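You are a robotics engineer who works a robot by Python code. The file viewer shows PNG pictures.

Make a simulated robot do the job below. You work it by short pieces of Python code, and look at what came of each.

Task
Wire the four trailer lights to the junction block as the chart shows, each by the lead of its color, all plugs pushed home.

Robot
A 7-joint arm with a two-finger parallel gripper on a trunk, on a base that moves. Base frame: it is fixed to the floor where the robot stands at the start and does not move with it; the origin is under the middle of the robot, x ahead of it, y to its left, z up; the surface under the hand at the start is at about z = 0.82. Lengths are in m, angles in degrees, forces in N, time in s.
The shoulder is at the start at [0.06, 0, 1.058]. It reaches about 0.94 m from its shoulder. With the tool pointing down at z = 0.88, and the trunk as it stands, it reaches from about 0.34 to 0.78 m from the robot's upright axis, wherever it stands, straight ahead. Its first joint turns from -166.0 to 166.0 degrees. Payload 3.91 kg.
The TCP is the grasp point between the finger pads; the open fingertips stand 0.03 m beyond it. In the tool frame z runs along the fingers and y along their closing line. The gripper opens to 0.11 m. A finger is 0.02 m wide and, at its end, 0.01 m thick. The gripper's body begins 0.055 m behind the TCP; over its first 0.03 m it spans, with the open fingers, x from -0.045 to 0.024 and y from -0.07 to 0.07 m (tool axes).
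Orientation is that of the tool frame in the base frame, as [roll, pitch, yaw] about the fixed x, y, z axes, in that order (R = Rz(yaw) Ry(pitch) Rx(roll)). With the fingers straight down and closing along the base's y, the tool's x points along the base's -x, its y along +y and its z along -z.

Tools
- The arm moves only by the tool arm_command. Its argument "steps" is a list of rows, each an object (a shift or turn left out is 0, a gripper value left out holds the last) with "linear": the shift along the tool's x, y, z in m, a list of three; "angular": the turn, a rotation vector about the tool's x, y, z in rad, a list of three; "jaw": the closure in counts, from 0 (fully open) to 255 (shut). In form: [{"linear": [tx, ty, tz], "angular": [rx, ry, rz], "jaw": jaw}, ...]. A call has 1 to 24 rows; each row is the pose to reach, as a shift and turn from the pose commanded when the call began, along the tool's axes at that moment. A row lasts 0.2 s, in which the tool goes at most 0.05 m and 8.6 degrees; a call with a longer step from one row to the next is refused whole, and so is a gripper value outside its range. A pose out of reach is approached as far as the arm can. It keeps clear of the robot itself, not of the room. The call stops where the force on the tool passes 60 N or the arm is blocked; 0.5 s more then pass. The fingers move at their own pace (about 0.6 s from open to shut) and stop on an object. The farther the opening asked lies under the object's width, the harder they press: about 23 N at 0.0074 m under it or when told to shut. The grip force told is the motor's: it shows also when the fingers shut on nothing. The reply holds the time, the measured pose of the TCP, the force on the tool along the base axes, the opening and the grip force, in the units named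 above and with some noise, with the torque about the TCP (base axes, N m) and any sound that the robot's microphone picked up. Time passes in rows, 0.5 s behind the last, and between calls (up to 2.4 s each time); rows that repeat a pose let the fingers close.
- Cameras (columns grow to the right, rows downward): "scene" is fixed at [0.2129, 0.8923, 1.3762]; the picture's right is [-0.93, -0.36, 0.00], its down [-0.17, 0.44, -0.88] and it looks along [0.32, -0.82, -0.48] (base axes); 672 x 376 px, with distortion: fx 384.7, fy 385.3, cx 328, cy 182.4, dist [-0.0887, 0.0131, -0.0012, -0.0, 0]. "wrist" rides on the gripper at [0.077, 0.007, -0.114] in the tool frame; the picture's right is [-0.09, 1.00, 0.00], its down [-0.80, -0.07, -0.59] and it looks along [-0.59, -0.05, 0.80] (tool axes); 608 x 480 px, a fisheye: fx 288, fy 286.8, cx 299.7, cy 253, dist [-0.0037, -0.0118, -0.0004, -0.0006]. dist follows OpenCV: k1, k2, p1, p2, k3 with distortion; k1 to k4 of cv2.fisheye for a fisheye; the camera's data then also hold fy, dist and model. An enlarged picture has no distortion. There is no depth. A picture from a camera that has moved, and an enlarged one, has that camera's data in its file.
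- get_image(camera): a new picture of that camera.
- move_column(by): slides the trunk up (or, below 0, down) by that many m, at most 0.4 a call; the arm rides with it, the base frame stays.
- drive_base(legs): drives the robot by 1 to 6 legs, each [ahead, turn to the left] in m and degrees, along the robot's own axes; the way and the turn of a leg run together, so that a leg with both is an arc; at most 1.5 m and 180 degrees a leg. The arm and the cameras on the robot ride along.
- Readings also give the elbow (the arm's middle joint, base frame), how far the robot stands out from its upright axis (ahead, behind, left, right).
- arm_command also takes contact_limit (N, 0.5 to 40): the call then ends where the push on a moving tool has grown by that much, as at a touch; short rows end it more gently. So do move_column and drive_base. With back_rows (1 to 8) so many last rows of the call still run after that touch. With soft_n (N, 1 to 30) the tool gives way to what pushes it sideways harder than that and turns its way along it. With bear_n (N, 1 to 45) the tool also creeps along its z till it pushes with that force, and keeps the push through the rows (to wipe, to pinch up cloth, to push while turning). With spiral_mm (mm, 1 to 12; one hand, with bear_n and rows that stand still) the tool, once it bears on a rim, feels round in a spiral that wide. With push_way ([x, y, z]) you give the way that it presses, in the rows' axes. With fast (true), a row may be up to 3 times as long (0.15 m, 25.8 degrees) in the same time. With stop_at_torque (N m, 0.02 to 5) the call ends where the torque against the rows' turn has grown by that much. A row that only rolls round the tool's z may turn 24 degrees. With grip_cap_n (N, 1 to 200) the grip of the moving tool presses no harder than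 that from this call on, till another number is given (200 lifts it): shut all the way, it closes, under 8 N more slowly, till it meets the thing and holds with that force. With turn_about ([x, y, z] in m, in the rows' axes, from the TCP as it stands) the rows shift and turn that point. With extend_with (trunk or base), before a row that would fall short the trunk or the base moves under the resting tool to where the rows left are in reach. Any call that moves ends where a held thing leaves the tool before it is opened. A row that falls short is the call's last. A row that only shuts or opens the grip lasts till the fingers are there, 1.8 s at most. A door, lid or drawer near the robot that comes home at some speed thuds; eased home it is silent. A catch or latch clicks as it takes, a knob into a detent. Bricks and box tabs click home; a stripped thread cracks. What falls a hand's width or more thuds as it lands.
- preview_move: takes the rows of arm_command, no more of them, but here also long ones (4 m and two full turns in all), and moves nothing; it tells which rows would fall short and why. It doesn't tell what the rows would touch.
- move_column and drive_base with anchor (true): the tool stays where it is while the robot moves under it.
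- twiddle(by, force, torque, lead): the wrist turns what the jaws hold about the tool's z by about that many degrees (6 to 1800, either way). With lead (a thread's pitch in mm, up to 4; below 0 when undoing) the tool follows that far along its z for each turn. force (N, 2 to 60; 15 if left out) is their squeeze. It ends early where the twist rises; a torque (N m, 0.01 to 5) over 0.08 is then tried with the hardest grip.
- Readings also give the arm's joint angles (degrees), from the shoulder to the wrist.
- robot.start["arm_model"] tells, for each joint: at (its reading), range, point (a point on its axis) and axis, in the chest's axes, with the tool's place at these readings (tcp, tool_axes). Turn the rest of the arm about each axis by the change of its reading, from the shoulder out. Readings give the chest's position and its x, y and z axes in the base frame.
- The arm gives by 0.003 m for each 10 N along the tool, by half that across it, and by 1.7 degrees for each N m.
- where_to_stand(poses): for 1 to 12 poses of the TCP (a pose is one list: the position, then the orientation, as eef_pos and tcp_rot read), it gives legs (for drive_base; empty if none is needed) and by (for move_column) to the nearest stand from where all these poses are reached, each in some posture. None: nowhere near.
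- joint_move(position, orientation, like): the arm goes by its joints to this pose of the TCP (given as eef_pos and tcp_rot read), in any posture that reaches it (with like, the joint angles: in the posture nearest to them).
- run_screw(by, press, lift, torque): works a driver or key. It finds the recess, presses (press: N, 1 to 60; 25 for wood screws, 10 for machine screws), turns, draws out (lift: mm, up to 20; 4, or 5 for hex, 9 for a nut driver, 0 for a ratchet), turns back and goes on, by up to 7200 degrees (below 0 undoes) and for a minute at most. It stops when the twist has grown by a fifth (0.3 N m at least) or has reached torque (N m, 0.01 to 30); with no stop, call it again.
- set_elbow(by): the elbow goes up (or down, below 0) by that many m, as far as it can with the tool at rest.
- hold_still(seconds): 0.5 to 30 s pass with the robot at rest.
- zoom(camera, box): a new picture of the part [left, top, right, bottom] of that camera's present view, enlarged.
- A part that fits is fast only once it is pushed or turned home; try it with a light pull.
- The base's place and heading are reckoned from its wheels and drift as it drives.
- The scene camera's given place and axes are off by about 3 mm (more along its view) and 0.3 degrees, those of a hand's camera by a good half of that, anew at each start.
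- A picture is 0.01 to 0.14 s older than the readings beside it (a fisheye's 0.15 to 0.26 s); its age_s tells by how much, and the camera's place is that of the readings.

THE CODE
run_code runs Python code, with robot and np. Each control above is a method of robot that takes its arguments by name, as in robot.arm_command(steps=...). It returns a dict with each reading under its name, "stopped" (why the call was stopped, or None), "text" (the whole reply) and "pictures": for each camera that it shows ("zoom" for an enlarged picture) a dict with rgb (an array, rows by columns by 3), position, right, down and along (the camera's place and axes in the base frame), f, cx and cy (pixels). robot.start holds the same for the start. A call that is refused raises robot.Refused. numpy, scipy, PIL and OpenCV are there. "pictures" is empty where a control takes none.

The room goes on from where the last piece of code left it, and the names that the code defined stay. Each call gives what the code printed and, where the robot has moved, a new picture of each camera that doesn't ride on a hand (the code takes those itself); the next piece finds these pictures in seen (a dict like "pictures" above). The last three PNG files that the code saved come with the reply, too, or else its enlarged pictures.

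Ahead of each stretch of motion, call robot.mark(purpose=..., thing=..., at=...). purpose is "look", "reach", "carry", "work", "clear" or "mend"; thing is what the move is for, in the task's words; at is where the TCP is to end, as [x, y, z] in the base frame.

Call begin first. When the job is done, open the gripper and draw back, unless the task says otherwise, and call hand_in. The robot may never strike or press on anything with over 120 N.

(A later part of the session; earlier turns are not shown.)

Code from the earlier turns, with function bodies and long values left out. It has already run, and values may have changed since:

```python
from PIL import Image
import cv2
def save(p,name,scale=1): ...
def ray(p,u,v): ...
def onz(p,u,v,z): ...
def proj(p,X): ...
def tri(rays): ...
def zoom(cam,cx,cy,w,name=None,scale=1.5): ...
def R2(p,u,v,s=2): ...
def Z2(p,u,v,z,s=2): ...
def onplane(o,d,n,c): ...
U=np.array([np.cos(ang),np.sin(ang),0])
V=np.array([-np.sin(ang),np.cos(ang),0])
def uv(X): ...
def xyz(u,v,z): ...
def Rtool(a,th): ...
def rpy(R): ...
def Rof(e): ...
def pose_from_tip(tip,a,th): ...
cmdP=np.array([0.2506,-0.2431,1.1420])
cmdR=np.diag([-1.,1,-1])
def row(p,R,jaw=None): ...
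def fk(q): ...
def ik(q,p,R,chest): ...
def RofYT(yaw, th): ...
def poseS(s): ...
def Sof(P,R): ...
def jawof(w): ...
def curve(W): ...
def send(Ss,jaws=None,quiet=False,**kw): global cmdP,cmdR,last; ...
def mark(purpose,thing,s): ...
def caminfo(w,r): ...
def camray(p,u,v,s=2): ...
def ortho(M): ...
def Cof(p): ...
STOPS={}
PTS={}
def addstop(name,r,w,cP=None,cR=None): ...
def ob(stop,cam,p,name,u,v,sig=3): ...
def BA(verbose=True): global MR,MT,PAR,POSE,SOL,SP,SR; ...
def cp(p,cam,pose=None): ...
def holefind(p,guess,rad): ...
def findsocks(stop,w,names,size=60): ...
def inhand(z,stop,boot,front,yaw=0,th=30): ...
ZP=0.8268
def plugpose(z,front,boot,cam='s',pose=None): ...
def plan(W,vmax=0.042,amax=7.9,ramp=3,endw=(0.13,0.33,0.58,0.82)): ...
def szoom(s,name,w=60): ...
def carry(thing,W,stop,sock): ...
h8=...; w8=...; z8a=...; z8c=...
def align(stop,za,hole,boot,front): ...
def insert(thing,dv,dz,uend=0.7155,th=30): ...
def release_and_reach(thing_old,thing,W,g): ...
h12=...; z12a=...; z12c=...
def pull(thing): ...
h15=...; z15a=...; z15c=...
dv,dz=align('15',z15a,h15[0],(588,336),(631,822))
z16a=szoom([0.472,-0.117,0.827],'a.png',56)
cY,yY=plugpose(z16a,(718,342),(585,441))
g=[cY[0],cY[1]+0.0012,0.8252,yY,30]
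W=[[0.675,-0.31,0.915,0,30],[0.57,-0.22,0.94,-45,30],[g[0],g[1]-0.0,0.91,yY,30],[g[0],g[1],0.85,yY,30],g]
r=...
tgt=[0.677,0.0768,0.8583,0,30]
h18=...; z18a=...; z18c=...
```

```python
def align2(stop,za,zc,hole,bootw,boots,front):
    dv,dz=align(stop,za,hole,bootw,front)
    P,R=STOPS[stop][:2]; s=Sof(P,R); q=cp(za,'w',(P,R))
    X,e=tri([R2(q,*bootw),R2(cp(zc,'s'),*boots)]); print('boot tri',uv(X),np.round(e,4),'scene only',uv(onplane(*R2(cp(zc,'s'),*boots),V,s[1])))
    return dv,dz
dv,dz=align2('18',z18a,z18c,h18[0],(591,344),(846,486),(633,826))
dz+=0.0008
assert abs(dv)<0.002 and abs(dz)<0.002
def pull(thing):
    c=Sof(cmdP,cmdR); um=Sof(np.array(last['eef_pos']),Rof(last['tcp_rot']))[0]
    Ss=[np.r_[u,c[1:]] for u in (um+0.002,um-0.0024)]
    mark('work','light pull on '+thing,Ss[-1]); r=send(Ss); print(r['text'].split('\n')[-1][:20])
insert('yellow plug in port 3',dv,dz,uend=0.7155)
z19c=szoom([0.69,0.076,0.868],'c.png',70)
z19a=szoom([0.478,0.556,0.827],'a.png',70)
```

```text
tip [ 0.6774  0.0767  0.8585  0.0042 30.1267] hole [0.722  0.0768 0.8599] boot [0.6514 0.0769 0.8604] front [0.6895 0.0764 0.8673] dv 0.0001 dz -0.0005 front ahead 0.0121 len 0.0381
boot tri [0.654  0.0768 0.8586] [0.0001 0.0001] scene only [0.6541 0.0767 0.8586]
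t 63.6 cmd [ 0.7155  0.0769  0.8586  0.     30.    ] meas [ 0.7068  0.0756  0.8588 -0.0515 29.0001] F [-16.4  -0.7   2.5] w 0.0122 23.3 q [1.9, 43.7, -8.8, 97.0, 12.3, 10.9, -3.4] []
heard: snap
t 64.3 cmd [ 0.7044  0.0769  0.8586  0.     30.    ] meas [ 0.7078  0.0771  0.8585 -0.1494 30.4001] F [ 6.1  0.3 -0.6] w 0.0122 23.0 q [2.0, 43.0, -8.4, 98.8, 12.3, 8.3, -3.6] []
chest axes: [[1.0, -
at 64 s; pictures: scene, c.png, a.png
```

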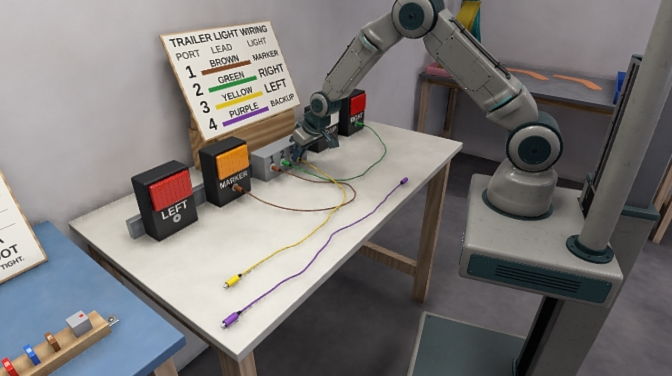

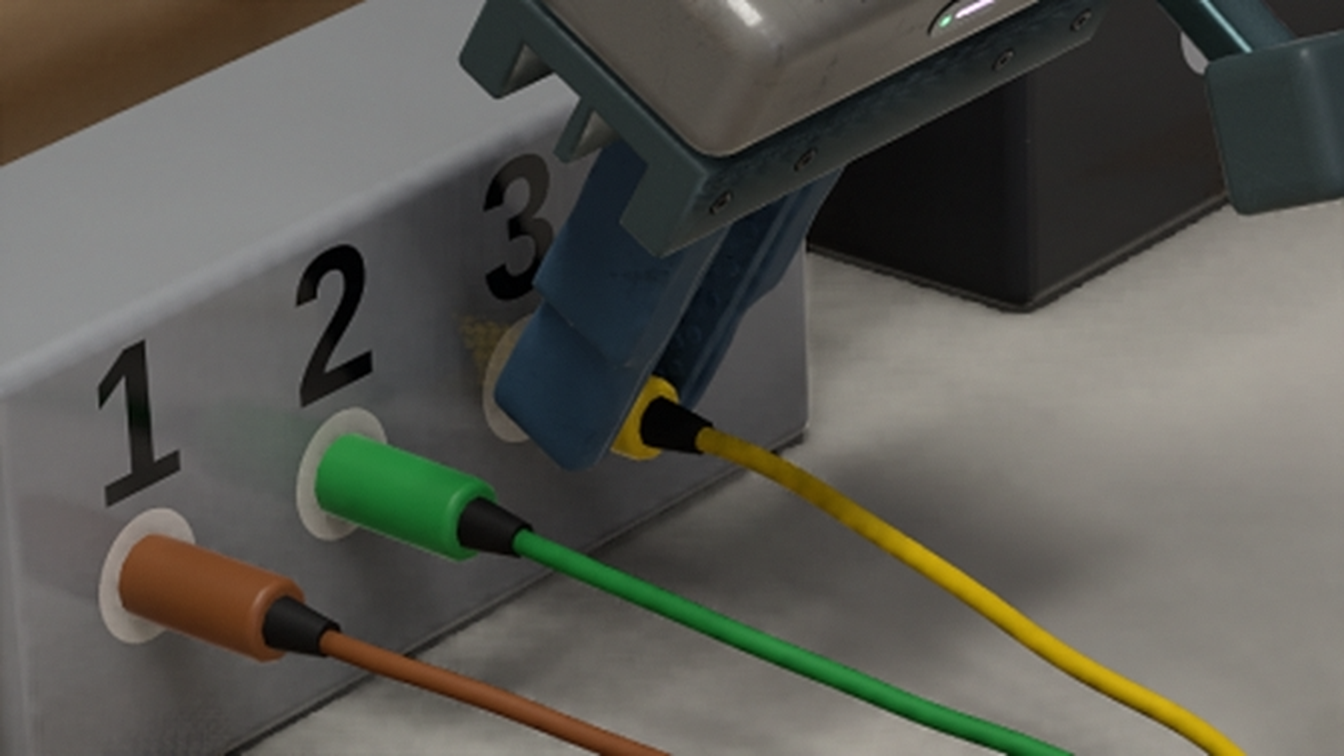

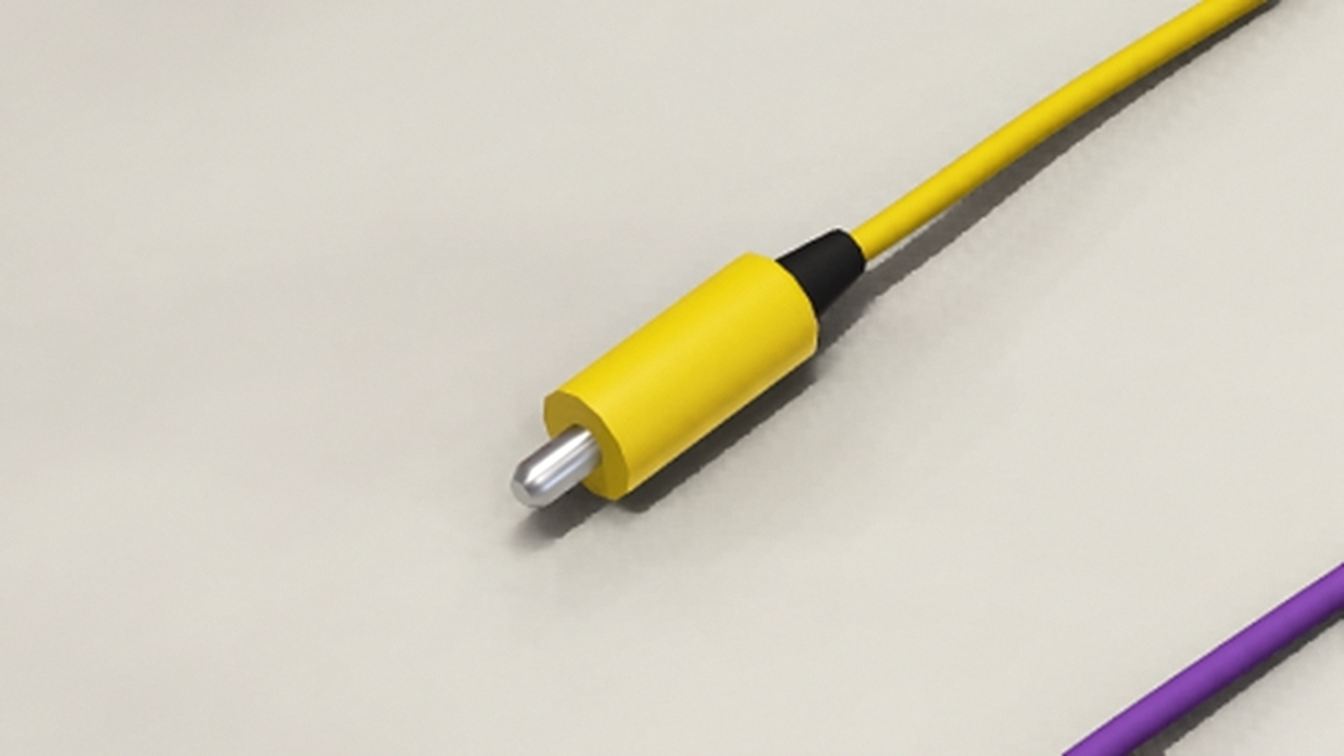

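```python
cY,yY=plugpose(z19a,(586,445),(851,248))
g=[cY[0],cY[1]+0.001,0.8262,yY,38]
W=[[0.675,0.077,0.92,0,30],[0.56,0.28,0.95,45,34],[g[0],g[1]-0.012,0.91,yY,38],[g[0],g[1]-0.001,0.85,yY,38],g]
r=release_and_reach('yellow plug in port 3','yellow lead, left plug',W,g)
if r['ft_force'][2]<4 and not r['stopped']: r=send([g],[255])
z20a=zoom('wrist',303,215,120,'a.png',1); z20c=szoom(g,'c.png',70)
```

```text
plug [0.4779 0.5557 0.8268] len 0.0385 yaw 89.8
18 every row is in reach
open 0.0345 chest axes: [[1.0, 0.0, 0.0], 
t 69.0 cmd [ 0.4779  0.5567  0.8262 89.7519 38.    ] meas [ 0.4783  0.557   0.8268 90.0234 38.1003] F [-0.6  0.4  0.8] w 0.0345 0.1 q [-3.3, 60.8, 39.9, 87.5, -11.1, 15.5, -46.8] []
t 69.6 cmd [ 0.4779  0.5567  0.8262 89.7519 38.    ] meas [ 0.4784  0.5569  0.8266 90.0234 38.1003] F [ 0.  -0.5  0.6] w 0.0128 23.1 q [-3.3, 60.8, 39.9, 87.5, -11.1, 15.5, -46.8] []
at 70 s; pictures: scene, a.png, c.png
```

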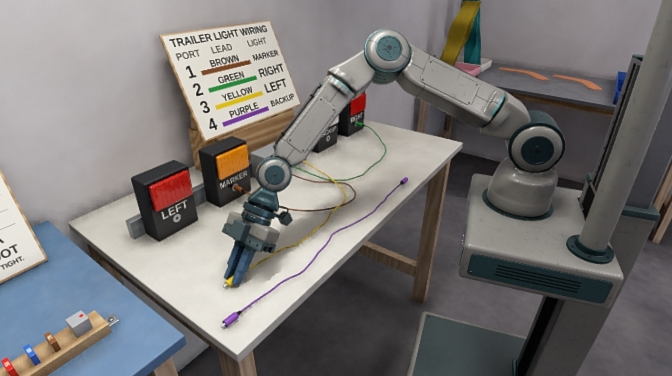

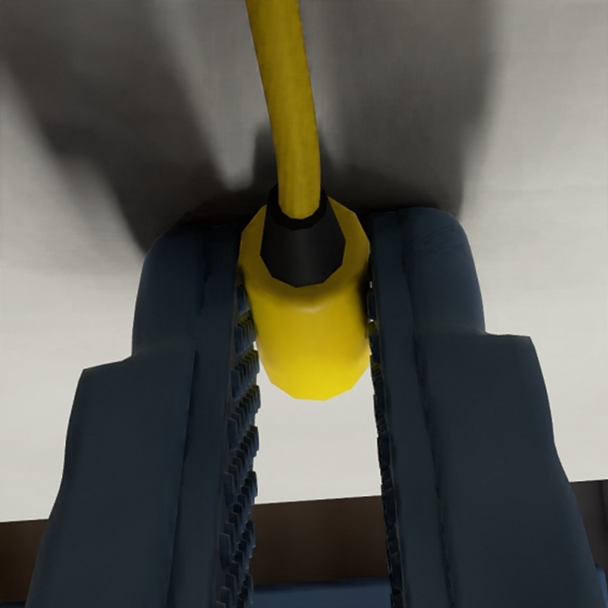

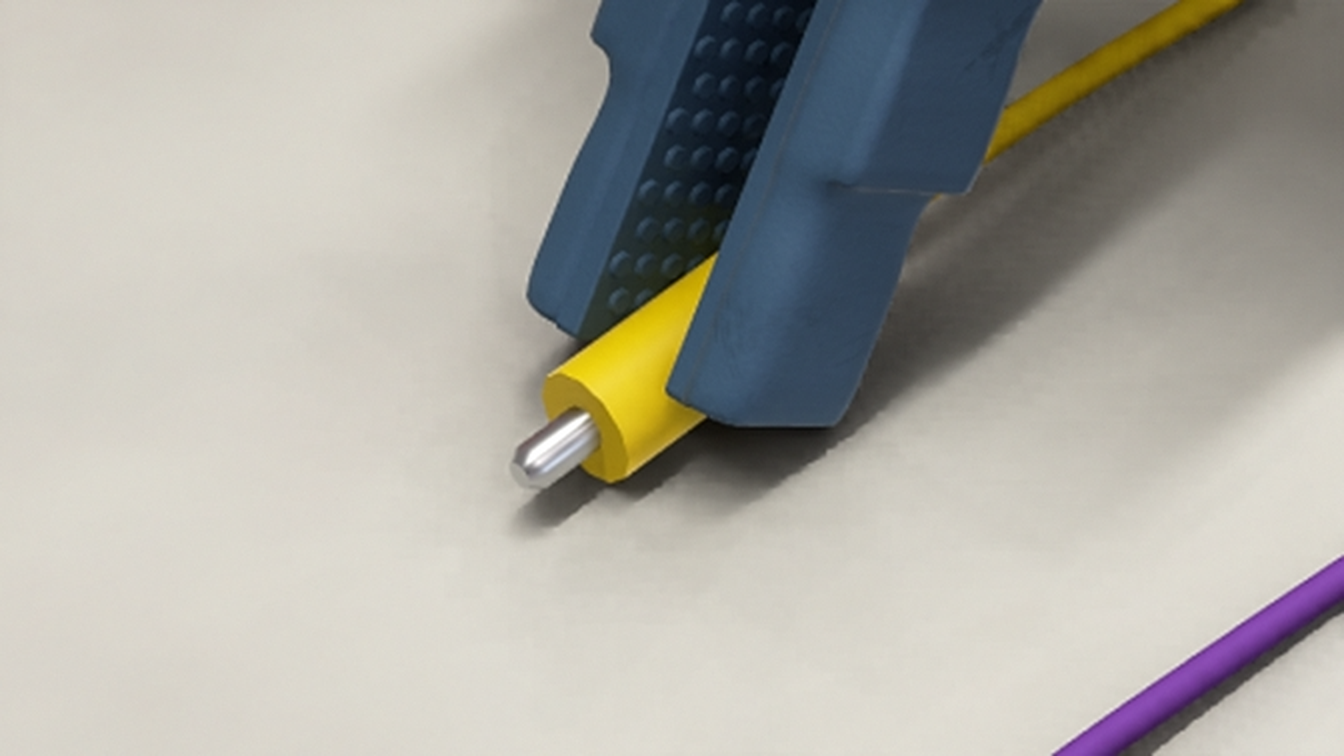

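```python
print('before',uv(Z2(cp(z19a,'s'),586,445,ZP)),uv(Z2(cp(z19a,'s'),519,491,ZP)),'now',uv(Z2(cp(z20c,'s'),585,427,ZP)),uv(Z2(cp(z20c,'s'),518,472,ZP)))
tgt=[0.674,0.5089,0.8590,0,38]
w21,z21a,z21c,h21=carry('yellow lead plug to LEFT light',[[0.485,0.555,0.868,88,38],[0.60,0.535,0.878,50,38],[0.657,0.5095,0.861,2,38],tgt],'21','LEFT')
print(robot.preview_move(steps=[row(*poseS([0.725,0.5089,0.859,0,38]))])['text'])
```

```text
before [0.4779 0.5692 0.8268] [0.4784 0.5781 0.8268] now [0.4793 0.5689 0.8268] [0.4799 0.5777 0.8268]
15 every row is in reach
t 73.1 cmd [ 0.674   0.5089  0.859  -0.     38.    ] meas [ 0.6735  0.5087  0.8584 -0.1    37.9   ] F [ 0.5 -0.1 -0.8] w 0.0128 23.2 q [-50.0, 72.1, -45.4, 54.9, 19.7, 36.4, 43.4] []
21 [array([ 0.6735,  0.5087,  0.8584, -0.1   , 37.9   ]), array([ 0.6732,  0.5088,  0.8608, -0.2033, 38.1157]), array([ 0.674 ,  0.5089,  0.859 , -0.    , 38.    ])]
hole pred [657.2568 859.2847] found (array([660.2513, 884.3489]), (np.int32(47), np.int32(43), np.int32(1496)))
every row is in reach
at 73 s; pictures: scene, a.png, c.png
```

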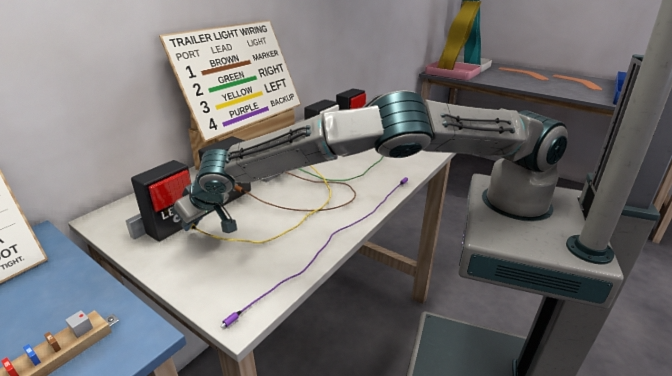

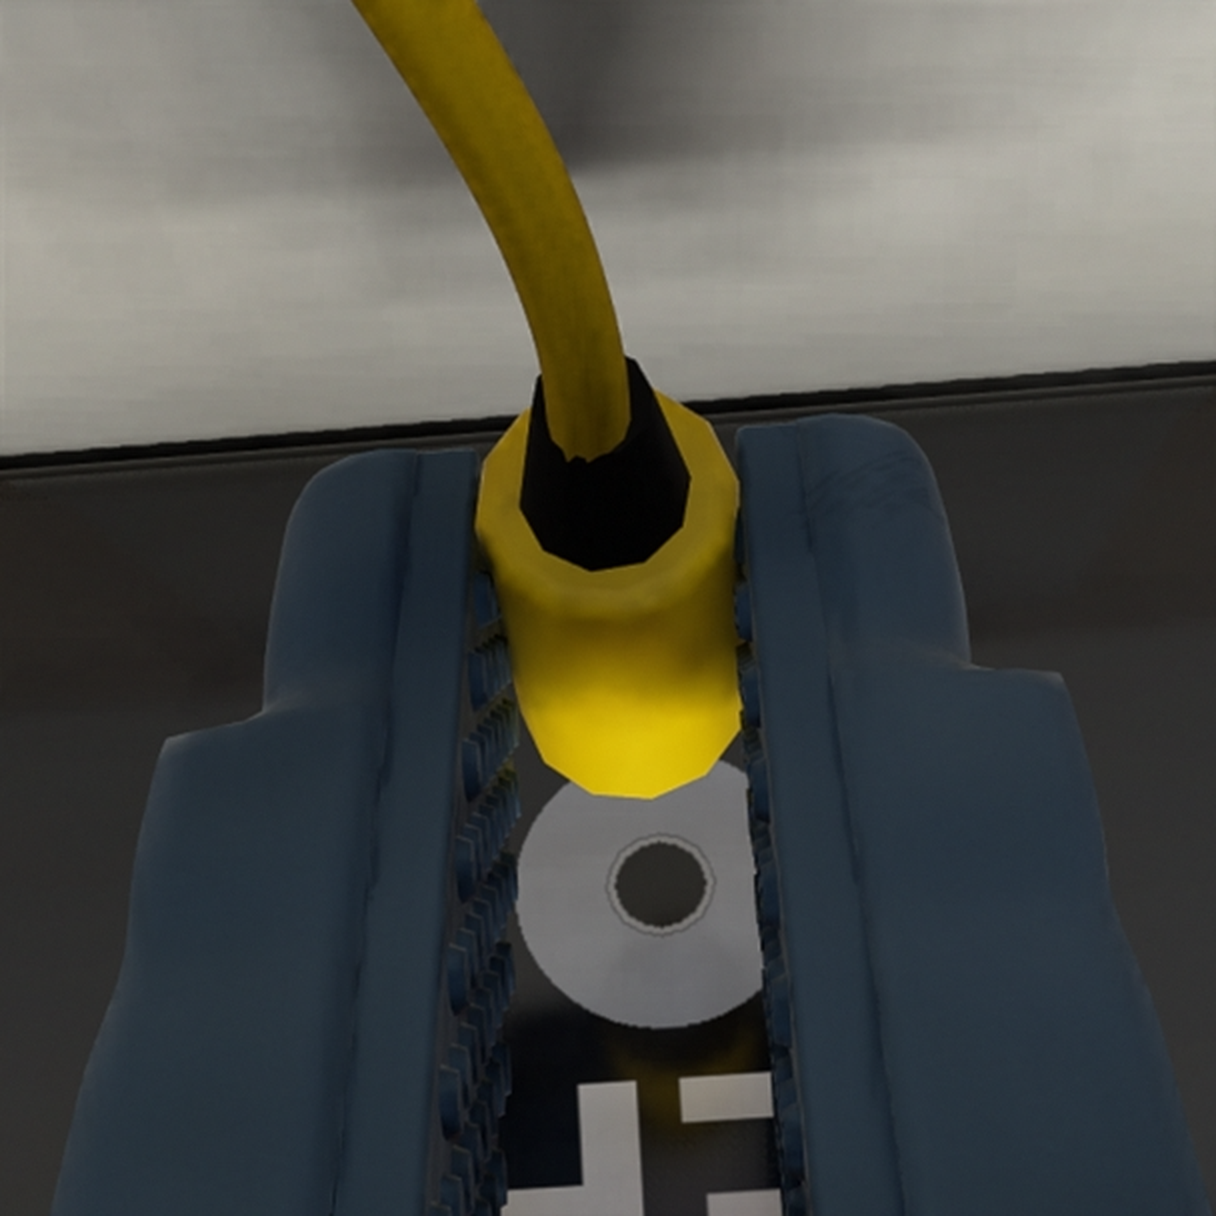

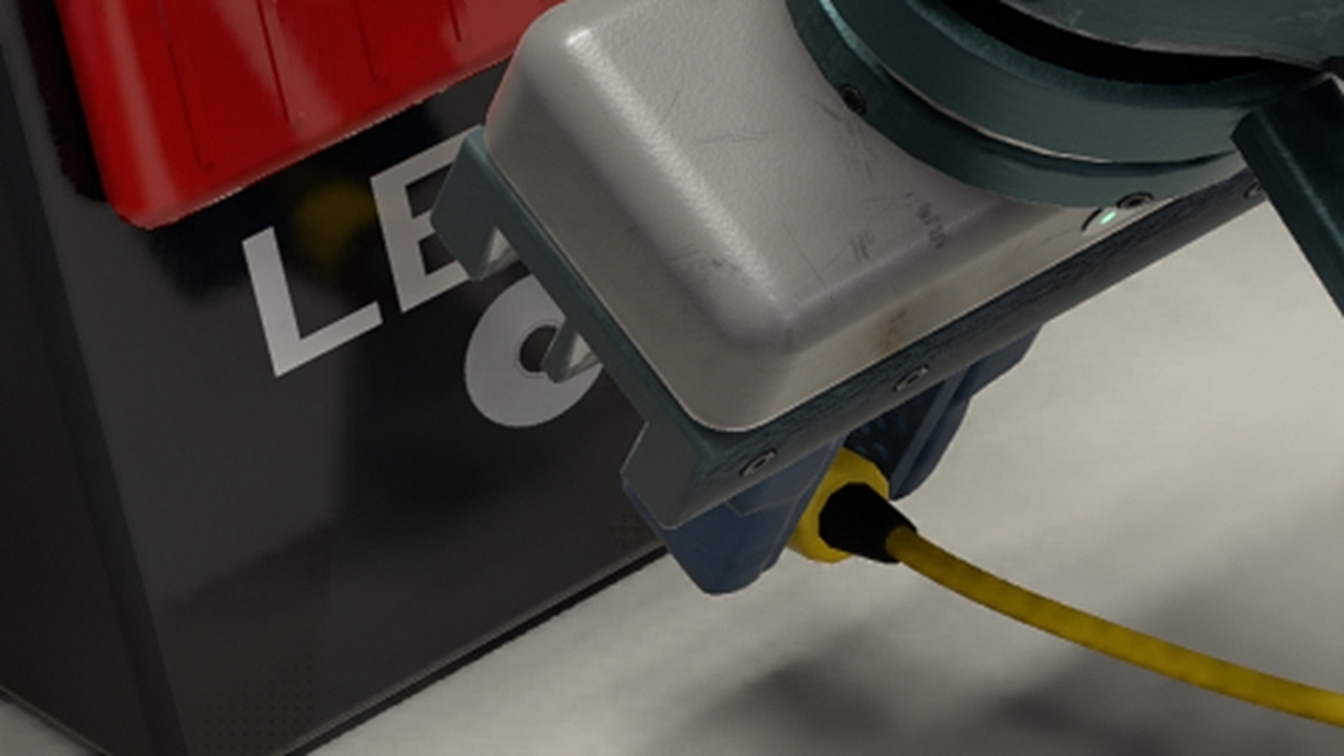

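```python
ob('21','w',z21a,'LEFT',*h21[0])
for n,a,b in [('S+o',758,463),('S+i',910,380)]: ob('21','s',z21c,n,a,b)
ob('21','w',z21a,'hb21',590,403); ob('21','s',z21c,'hb21',900,543)
ob('21','w',z21a,'hr21',607,500); ob('21','s',z21c,'hr21',840,508,6)
Image.fromarray(findsocks('8',w8,[]) if False else np.zeros((4,4,3),np.uint8))
ob('8','w',z8a,'MARKER',*h8[0]); ob('12','w',z12a,'2',*h12[0]); ob('15','w',z15a,'RIGHT',*h15[0]); ob('18','w',z18a,'3',*h18[0]); ob('18','w',z18a,'4',33,982,5); ob('12','w',z12a,'3',32,985,5)
for n,a,b in [('S+o',800,295),('S+i',916,233),('S-i',1182,90)]: ob('8','s',z8c,n,a,b)
for n,a,b in [('S+o',867,259),('S+i',957,211),('S-i',1163,102),('S-o',1244,59)]: ob('12','s',z12c,n,a,b)
for n,a,b in [('S+o',878,248),('S+i',962,204),('S-i',1156,102),('S-o',1233,62)]: ob('18','s',z18c,n,a,b)
for n,a,b in [('S+o',932,233),('S+i',985,205),('S-i',1108,138),('S-o',1158,110)]: ob('15','s',z15c,n,a,b,4)
BA(False)
print('boot',uv(PTS['hb21']),'rear',uv(PTS['hr21']))
q=cp(z21a,'w',POSE['21']); ub=uv(PTS['hb21'])[0]
print('boot',uv(onplane(*R2(q,590,403),U,ub)),'rear',uv(onplane(*R2(q,607,500),U,ub+0.0112)),'front top',uv(onplane(*R2(q,634,799),U,ub+0.0385))-[0,0,0.0068],'hole',uv(onplane(*R2(q,*h21[0]),U,uv(PTS['LEFT'])[0])))
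```

```text
cost 15.569914599476263 n 101 scene [-0.003   0.0021 -0.0002] [-0.0067  0.0665 -0.2777] wrist [-0.0009 -0.002   0.0021] [ 0.28   -0.0676  0.035 ] tool [ 0.0097  0.0007  0.0235  0.0251  0.0458 -0.0642]
big []
1 [0.7213 0.1685 0.8602] [0.0006 0.0004 0.0004]
2 [0.7212 0.1227 0.8602] [0.0006 0.0004 0.0004]
3 [0.7213 0.0768 0.8602] [0.0005 0.0005 0.0004]
4 [0.7212 0.031  0.8602] [0.0005 0.0006 0.0004]
BACKUP [ 0.7213 -0.1199  0.8602] [0.0006 0.0014 0.0004]
LEFT [0.7215 0.5091 0.8602] [0.0009 0.0005 0.0004]
MARKER [0.7214 0.3189 0.8602] [0.0007 0.0004 0.0004]
RIGHT [ 0.7213 -0.3109  0.8602] [0.0008 0.0006 0.0004]
last stop [ 0.6735  0.509   0.8585 -0.1228 37.9419]
boot [0.6476 0.509  0.8599] rear [0.6595 0.5091 0.8594]
boot [0.6476 0.509  0.8599] rear [0.6588 0.5091 0.8597] front top [0.6861 0.5087 0.8597] hole [0.7215 0.5091 0.8606]
at 73 s; pictures: none, as the robot has not moved
```

```python
def pull(thing):
    c=Sof(cmdP,cmdR); um=Sof(np.array(last['eef_pos']),Rof(last['tcp_rot']))[0]
    Ss=[np.r_[u,c[1:]] for u in (um+0.002,um-0.002)]
    mark('work','light pull on '+thing,Ss[-1]); r=send(Ss); print(r['text'].split('\n')[-1][:20])
insert('yellow plug in LEFT light',0.0001,0.0008,uend=0.719,th=38)
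z22c=szoom([0.69,0.509,0.868],'c.png',70)
z22b=zoom('wrist',303,215,120,'b.png',1)
z22a=szoom([0.404,0.627,0.827],'a.png',80)
```

```text
t 75.5 cmd [ 0.719   0.509   0.8598 -0.     38.    ] meas [ 0.7094  0.5099  0.8596 -0.1402 36.9011] F [-20.3  -5.8  -1.2] w 0.0128 23.0 q [-42.3, 77.4, -44.4, 39.2, 19.6, 44.4, 43.5] []
heard: snap
t 76.1 cmd [ 0.7074  0.509   0.8598 -0.     38.    ] meas [ 0.7097  0.5092  0.8581  0.2229 37.9003] F [ 1.8  3.4 -1.1] w 0.0128 22.6 q [-44.0, 76.0, -44.5, 43.4, 19.4, 41.0, 43.2] []
chest axes: [[1.0, -
at 76 s; pictures: scene, c.png, b.png, a.png
```

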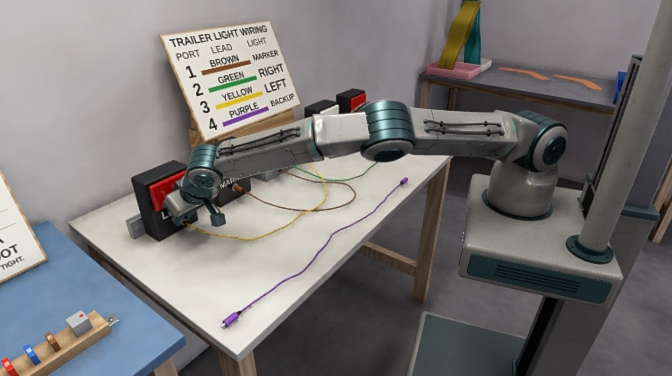

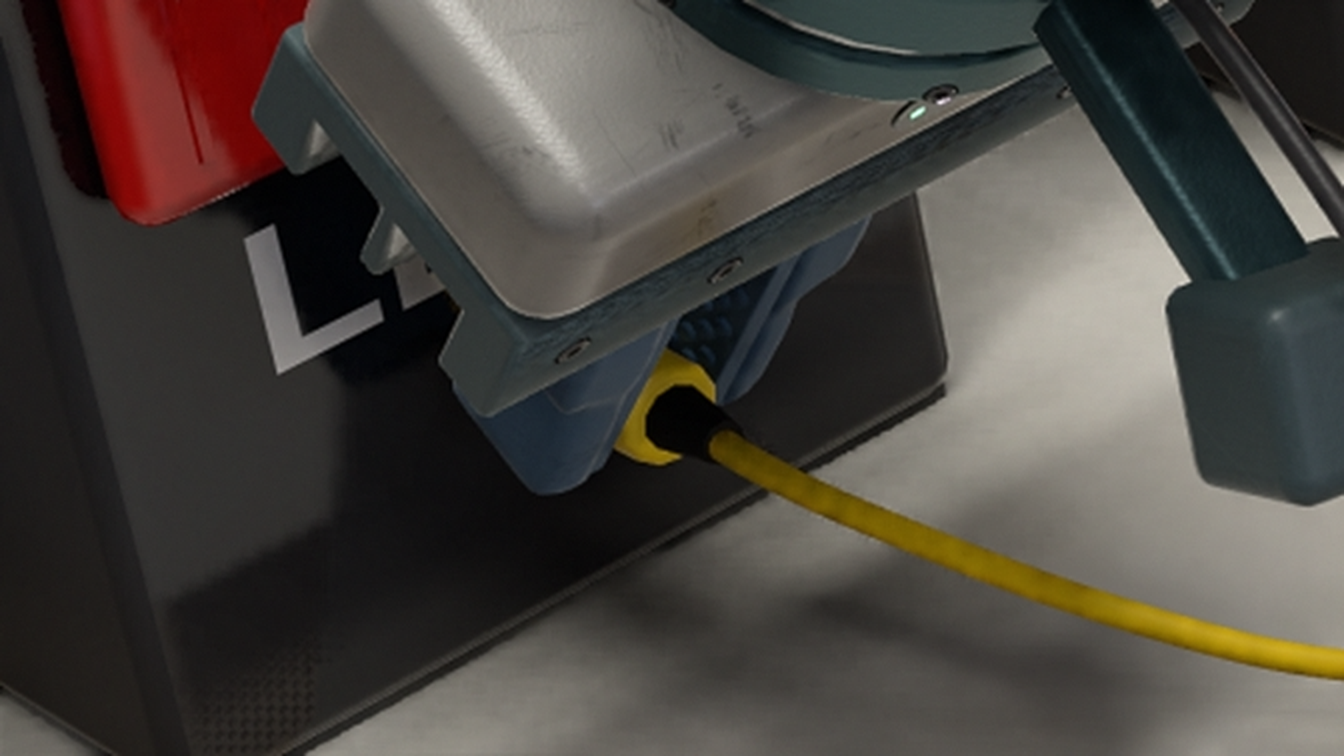

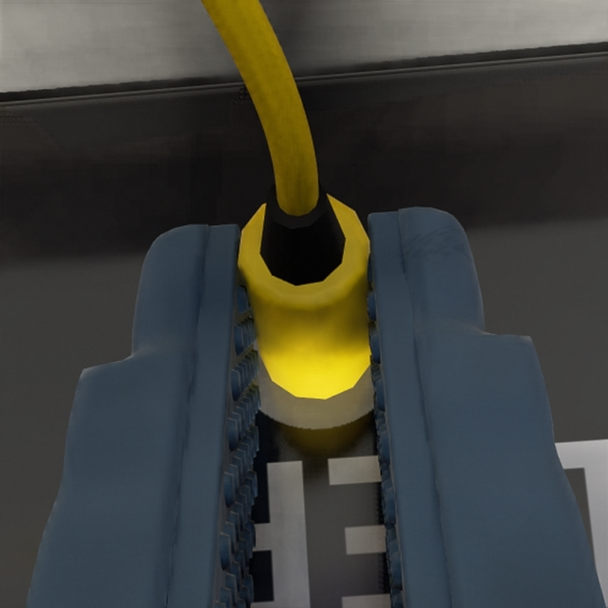

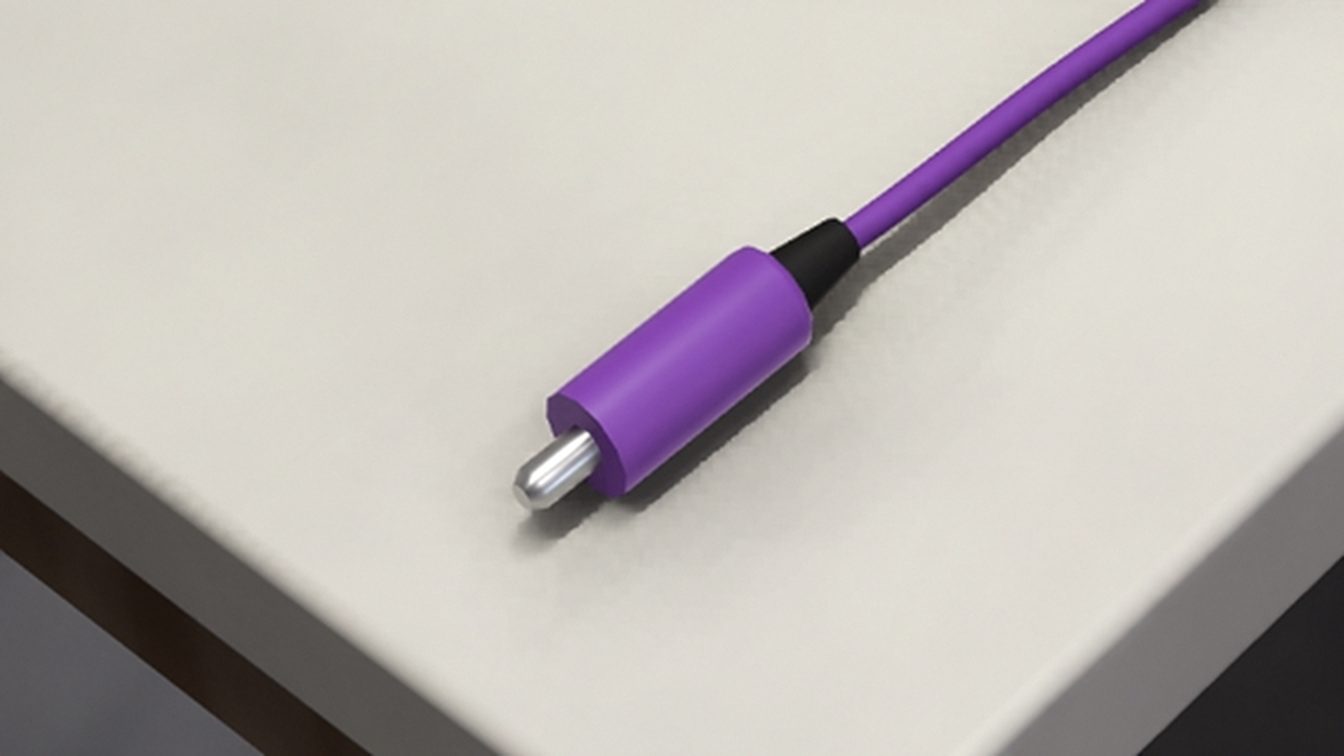

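```python
zz=szoom([0.385,-0.045,0.827],'b.png',56)
print((proj(cp(zz,'s'),[PTS['puRc'],PTS['puRb']])+.5)*2,uv(PTS['puRc']),uv(PTS['puRb']),uv(PTS['brRc']))
im=np.array(zz['rgb']).astype(int); m=(im[...,2]-im[...,1]>35).astype(np.uint8); m=cv2.morphologyEx(m,cv2.MORPH_OPEN,np.ones((21,21),np.uint8)); ys,xs=np.nonzero(m); print('barrel blob',xs.mean()*2,ys.mean()*2)
```

```text
[[674.5918 376.4712]
 [582.8457 450.9935]] [ 0.3847 -0.0455  0.827 ] [ 0.3853 -0.0208  0.8269] [ 0.5791 -0.3295  0.8269]
barrel blob 692.3144689155283 357.66155561750764
at 76 s; pictures: b.png
```

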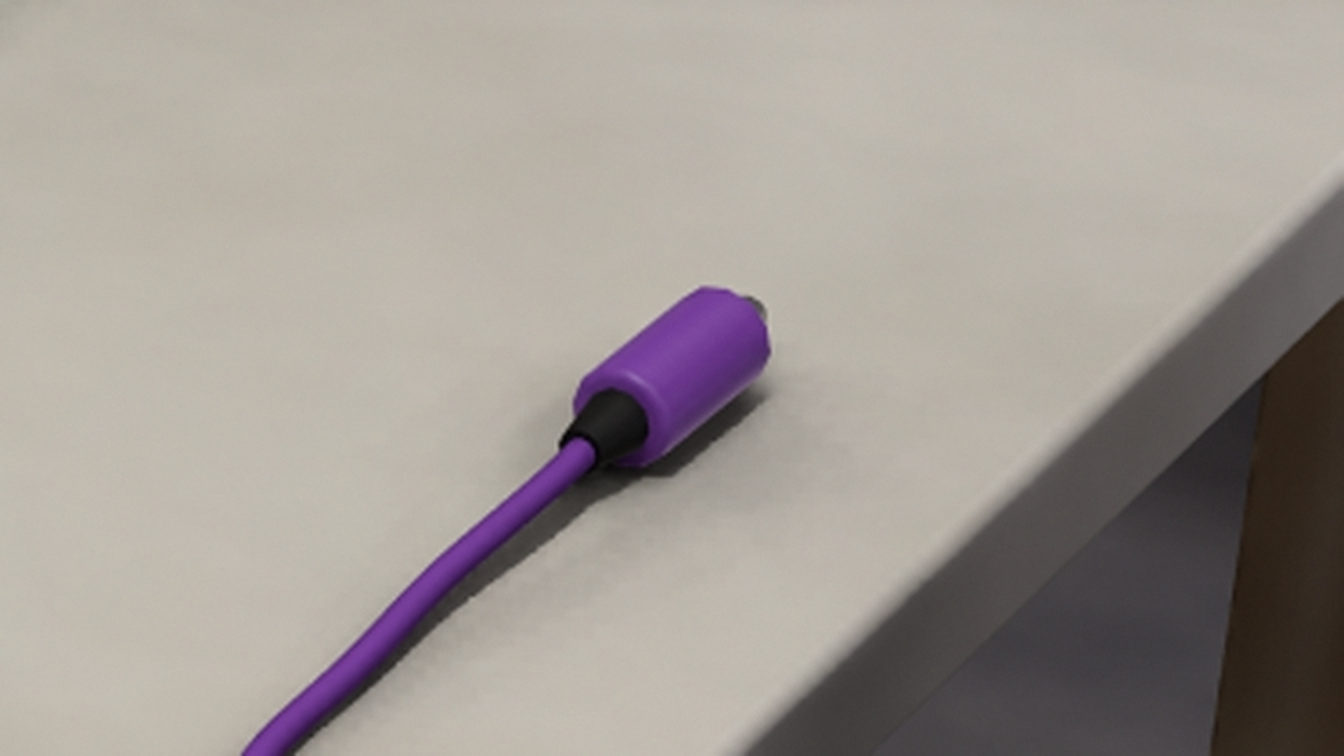

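```python
g=[0.3846,-0.0447,0.8246,-91,30]
W=[[0.665,0.505,0.92,0,38],[0.50,0.22,0.95,-35,33],[g[0],g[1]+0.012,0.91,-91,30],[g[0],g[1]+0.001,0.85,-91,30],g]
r=release_and_reach('yellow plug in LEFT light','purple lead, right plug',W,g)
if r['ft_force'][2]<4 and not r['stopped']: r=send([g],[255])
z23a=zoom('wrist',303,215,120,'a.png',1); z23c=szoom([0.69,0.45,0.868],'c.png',130)
```

```text
21 every row is in reach
open 0.0339 chest axes: [[1.0, 0.0001, -0.
t 82.0 cmd [  0.3846  -0.0447   0.8246 -91.      30.    ] meas [  0.3844  -0.0445   0.8231 -90.7     30.2   ] F [0.1 0.4 3.5] w 0.034 0.5 q [-45.8, 50.8, -58.7, 137.9, 36.0, 21.0, 67.5] []
t 82.5 cmd [  0.3846  -0.0447   0.8246 -91.      30.    ] meas [  0.3844  -0.0441   0.823  -91.2     30.0003] F [-0.1  0.2  0.9] w 0.0127 22.9 q [-45.9, 51.0, -58.8, 137.8, 36.0, 21.3, 67.8] []
at 83 s; pictures: scene, a.png, c.png
```

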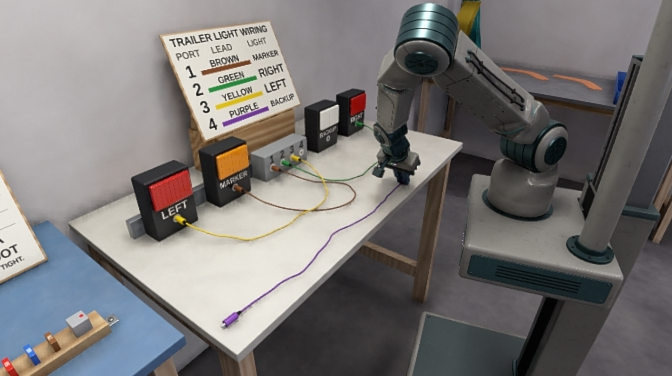

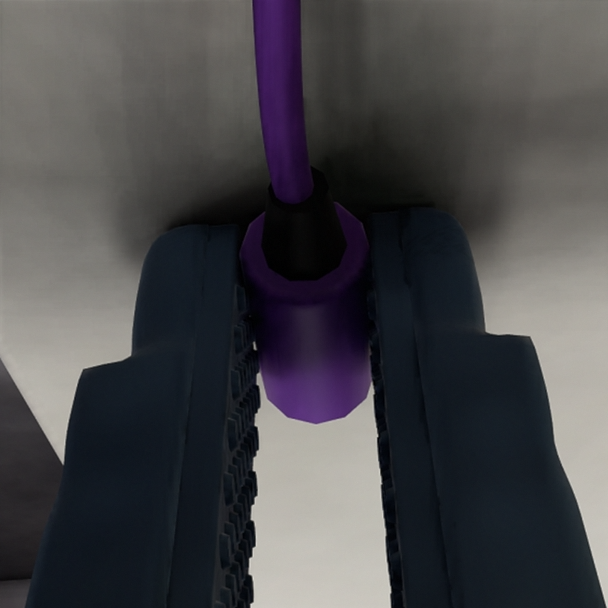

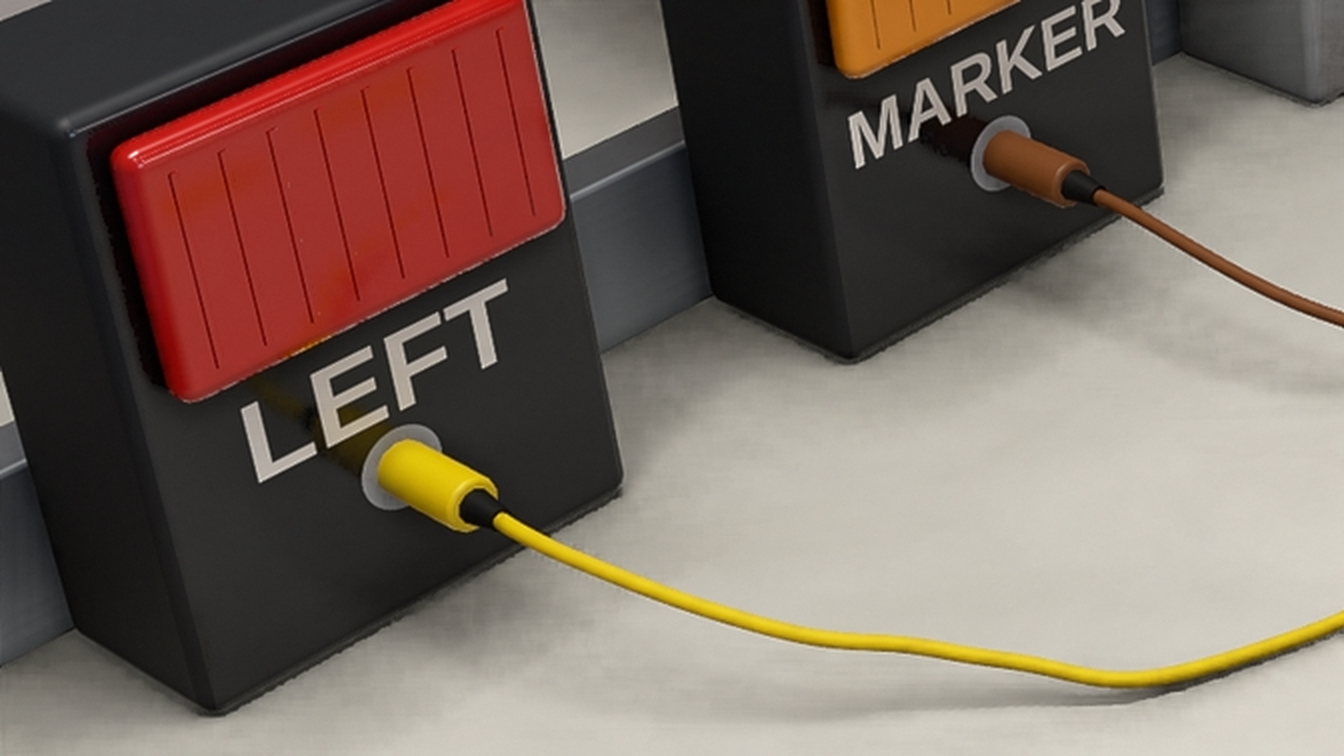

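```python
tgt=[0.677,-0.1202,0.8572,0,30]
w24,z24a,z24c,h24=carry('purple lead plug to BACKUP light',[[0.39,-0.045,0.89,-90,30],[0.49,-0.07,0.96,-65,30],[0.63,-0.118,0.92,-12,30],[0.663,-0.1202,0.863,0,30],tgt],'24','BACKUP')
z24b=zoom('scene',320,200,240,'b.png',1.5)
```

```text
17 every row is in reach
t 86.4 cmd [ 0.677  -0.1202  0.8572  0.     30.    ] meas [ 0.6767 -0.1196  0.8575  0.0003 29.9003] F [-0.7 -0.4  0.2] w 0.0128 23.2 q [38.1, 41.7, 11.3, 101.9, 5.6, 8.1, -22.3] []
24 [array([ 0.6767, -0.1196,  0.8575,  0.0003, 29.9003]), array([ 0.6762, -0.1202,  0.8587,  0.0077, 30.0353]), array([ 0.677 , -0.1202,  0.8572,  0.    , 30.    ])]
hole pred [661.1752 951.7179] found (array([659.7507, 949.2441]), (np.int32(48), np.int32(42), np.int32(1516)))
at 86 s; pictures: scene, a.png, c.png, b.png
```

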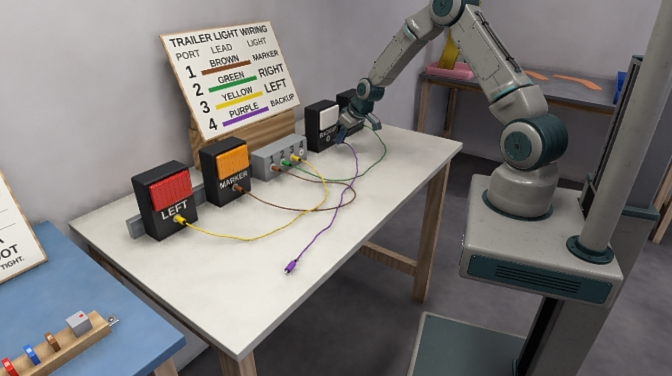

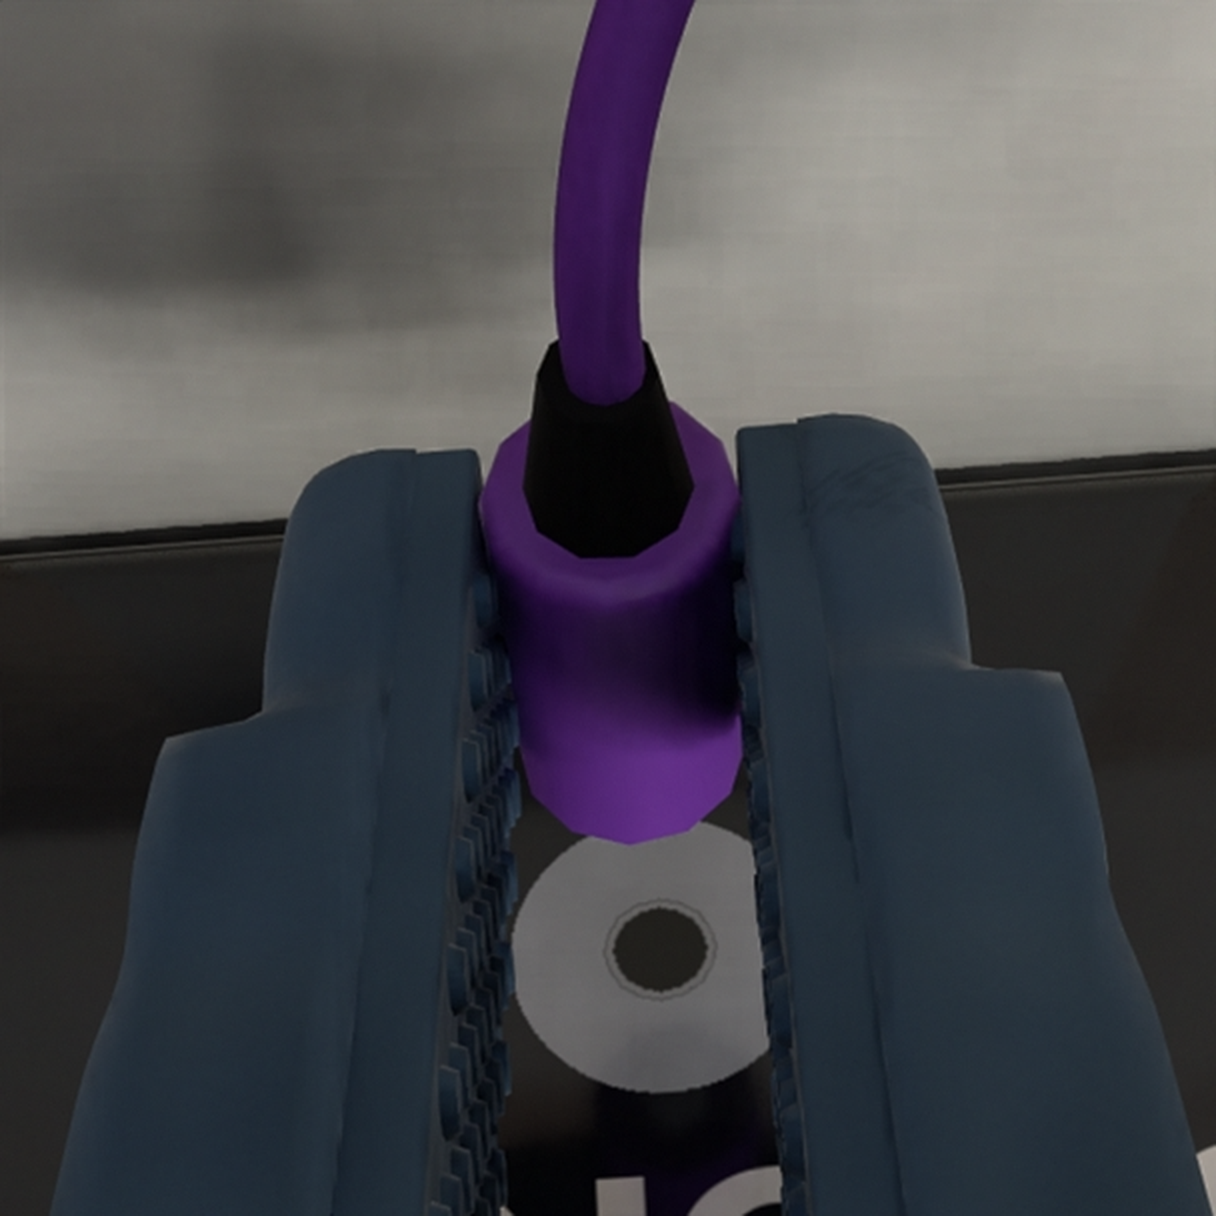

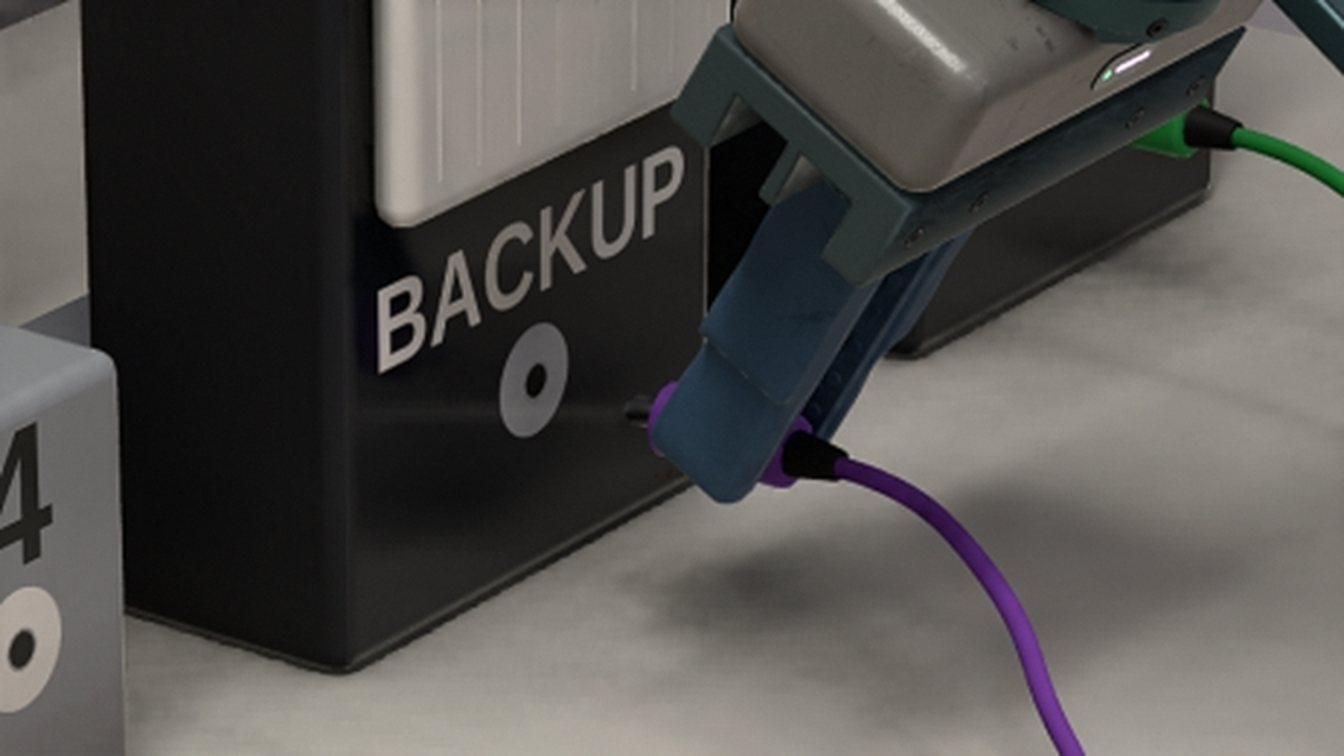

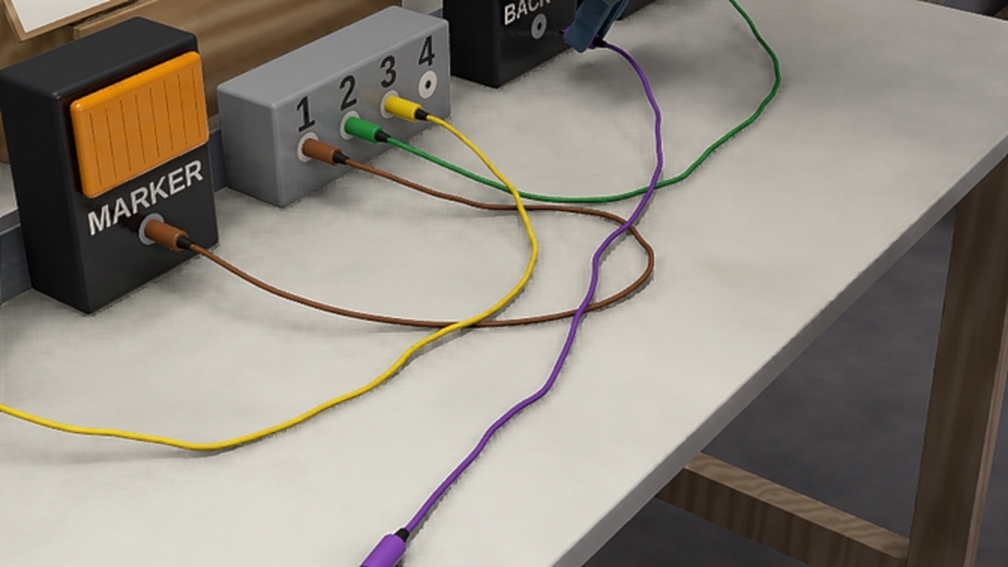

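```python
def align3(stop,sock,za,zc,hole,bootw,boots,front,screws):
    ob(stop,'w',za,sock,*hole); ob(stop,'w',za,'hb'+stop,*bootw); ob(stop,'s',zc,'hb'+stop,*boots)
    for n,a in zip(['S+o','S+i','S-i','S-o'],screws): ob(stop,'s',zc,n,*a)
    import io,contextlib
    with contextlib.redirect_stdout(io.StringIO()): BA(False)
    q=cp(za,'w',POSE[stop]); B=uv(PTS['hb'+stop]); F=uv(onplane(*R2(q,*front),U,B[0]+0.0385))-[0,-0.0003,0.0068]; H=uv(onplane(*R2(q,*hole),U,uv(PTS[sock])[0]))
    print('cost',round(SOL.cost,1),'tip',Sof(*POSE[stop]),'boot',B,'front',F,'hole',H,'d',H-F); return H-F
d=align3('24','BACKUP',z24a,z24c,h24[0],(598,369),(840,466),(632,844),[(915,238),(979,202),(1135,119),(1195,87)])
assert abs(d[1])<0.002 and abs(d[2])<0.002 and 0.028<d[0]<0.035
insert('purple plug in BACKUP light',d[1],d[2],uend=0.677+d[0]+0.0085)
z25c=szoom([0.69,-0.12,0.868],'c.png',70)
z25a=zoom('scene',292,258,80,'a.png',2)
```

```text
cost 15.8 tip [ 0.6766 -0.12    0.858   0.0057 29.9867] boot [ 0.6527 -0.1197  0.8599] front [ 0.6912 -0.1203  0.8599] hole [ 0.7213 -0.12    0.8602] d [0.03   0.0002 0.0003]
t 88.6 cmd [ 0.7155 -0.12    0.8575  0.     30.    ] meas [ 0.7071 -0.1218  0.8582  0.1    28.9   ] F [-18.6   1.3   2.9] w 0.0126 23.0 q [35.0, 45.1, 8.8, 93.9, 5.5, 13.4, -20.8] []
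heard: snap
t 89.4 cmd [ 0.7051 -0.12    0.8575  0.     30.    ] meas [ 0.7072 -0.1197  0.8584 -0.0505 30.1006] F [ 3.7 -1.3 -0.4] w 0.0126 23.2 q [35.5, 44.6, 9.3, 95.5, 5.6, 11.0, -21.0] []
chest axes: [[1.0, 0
at 89 s; pictures: scene, c.png, a.png
```

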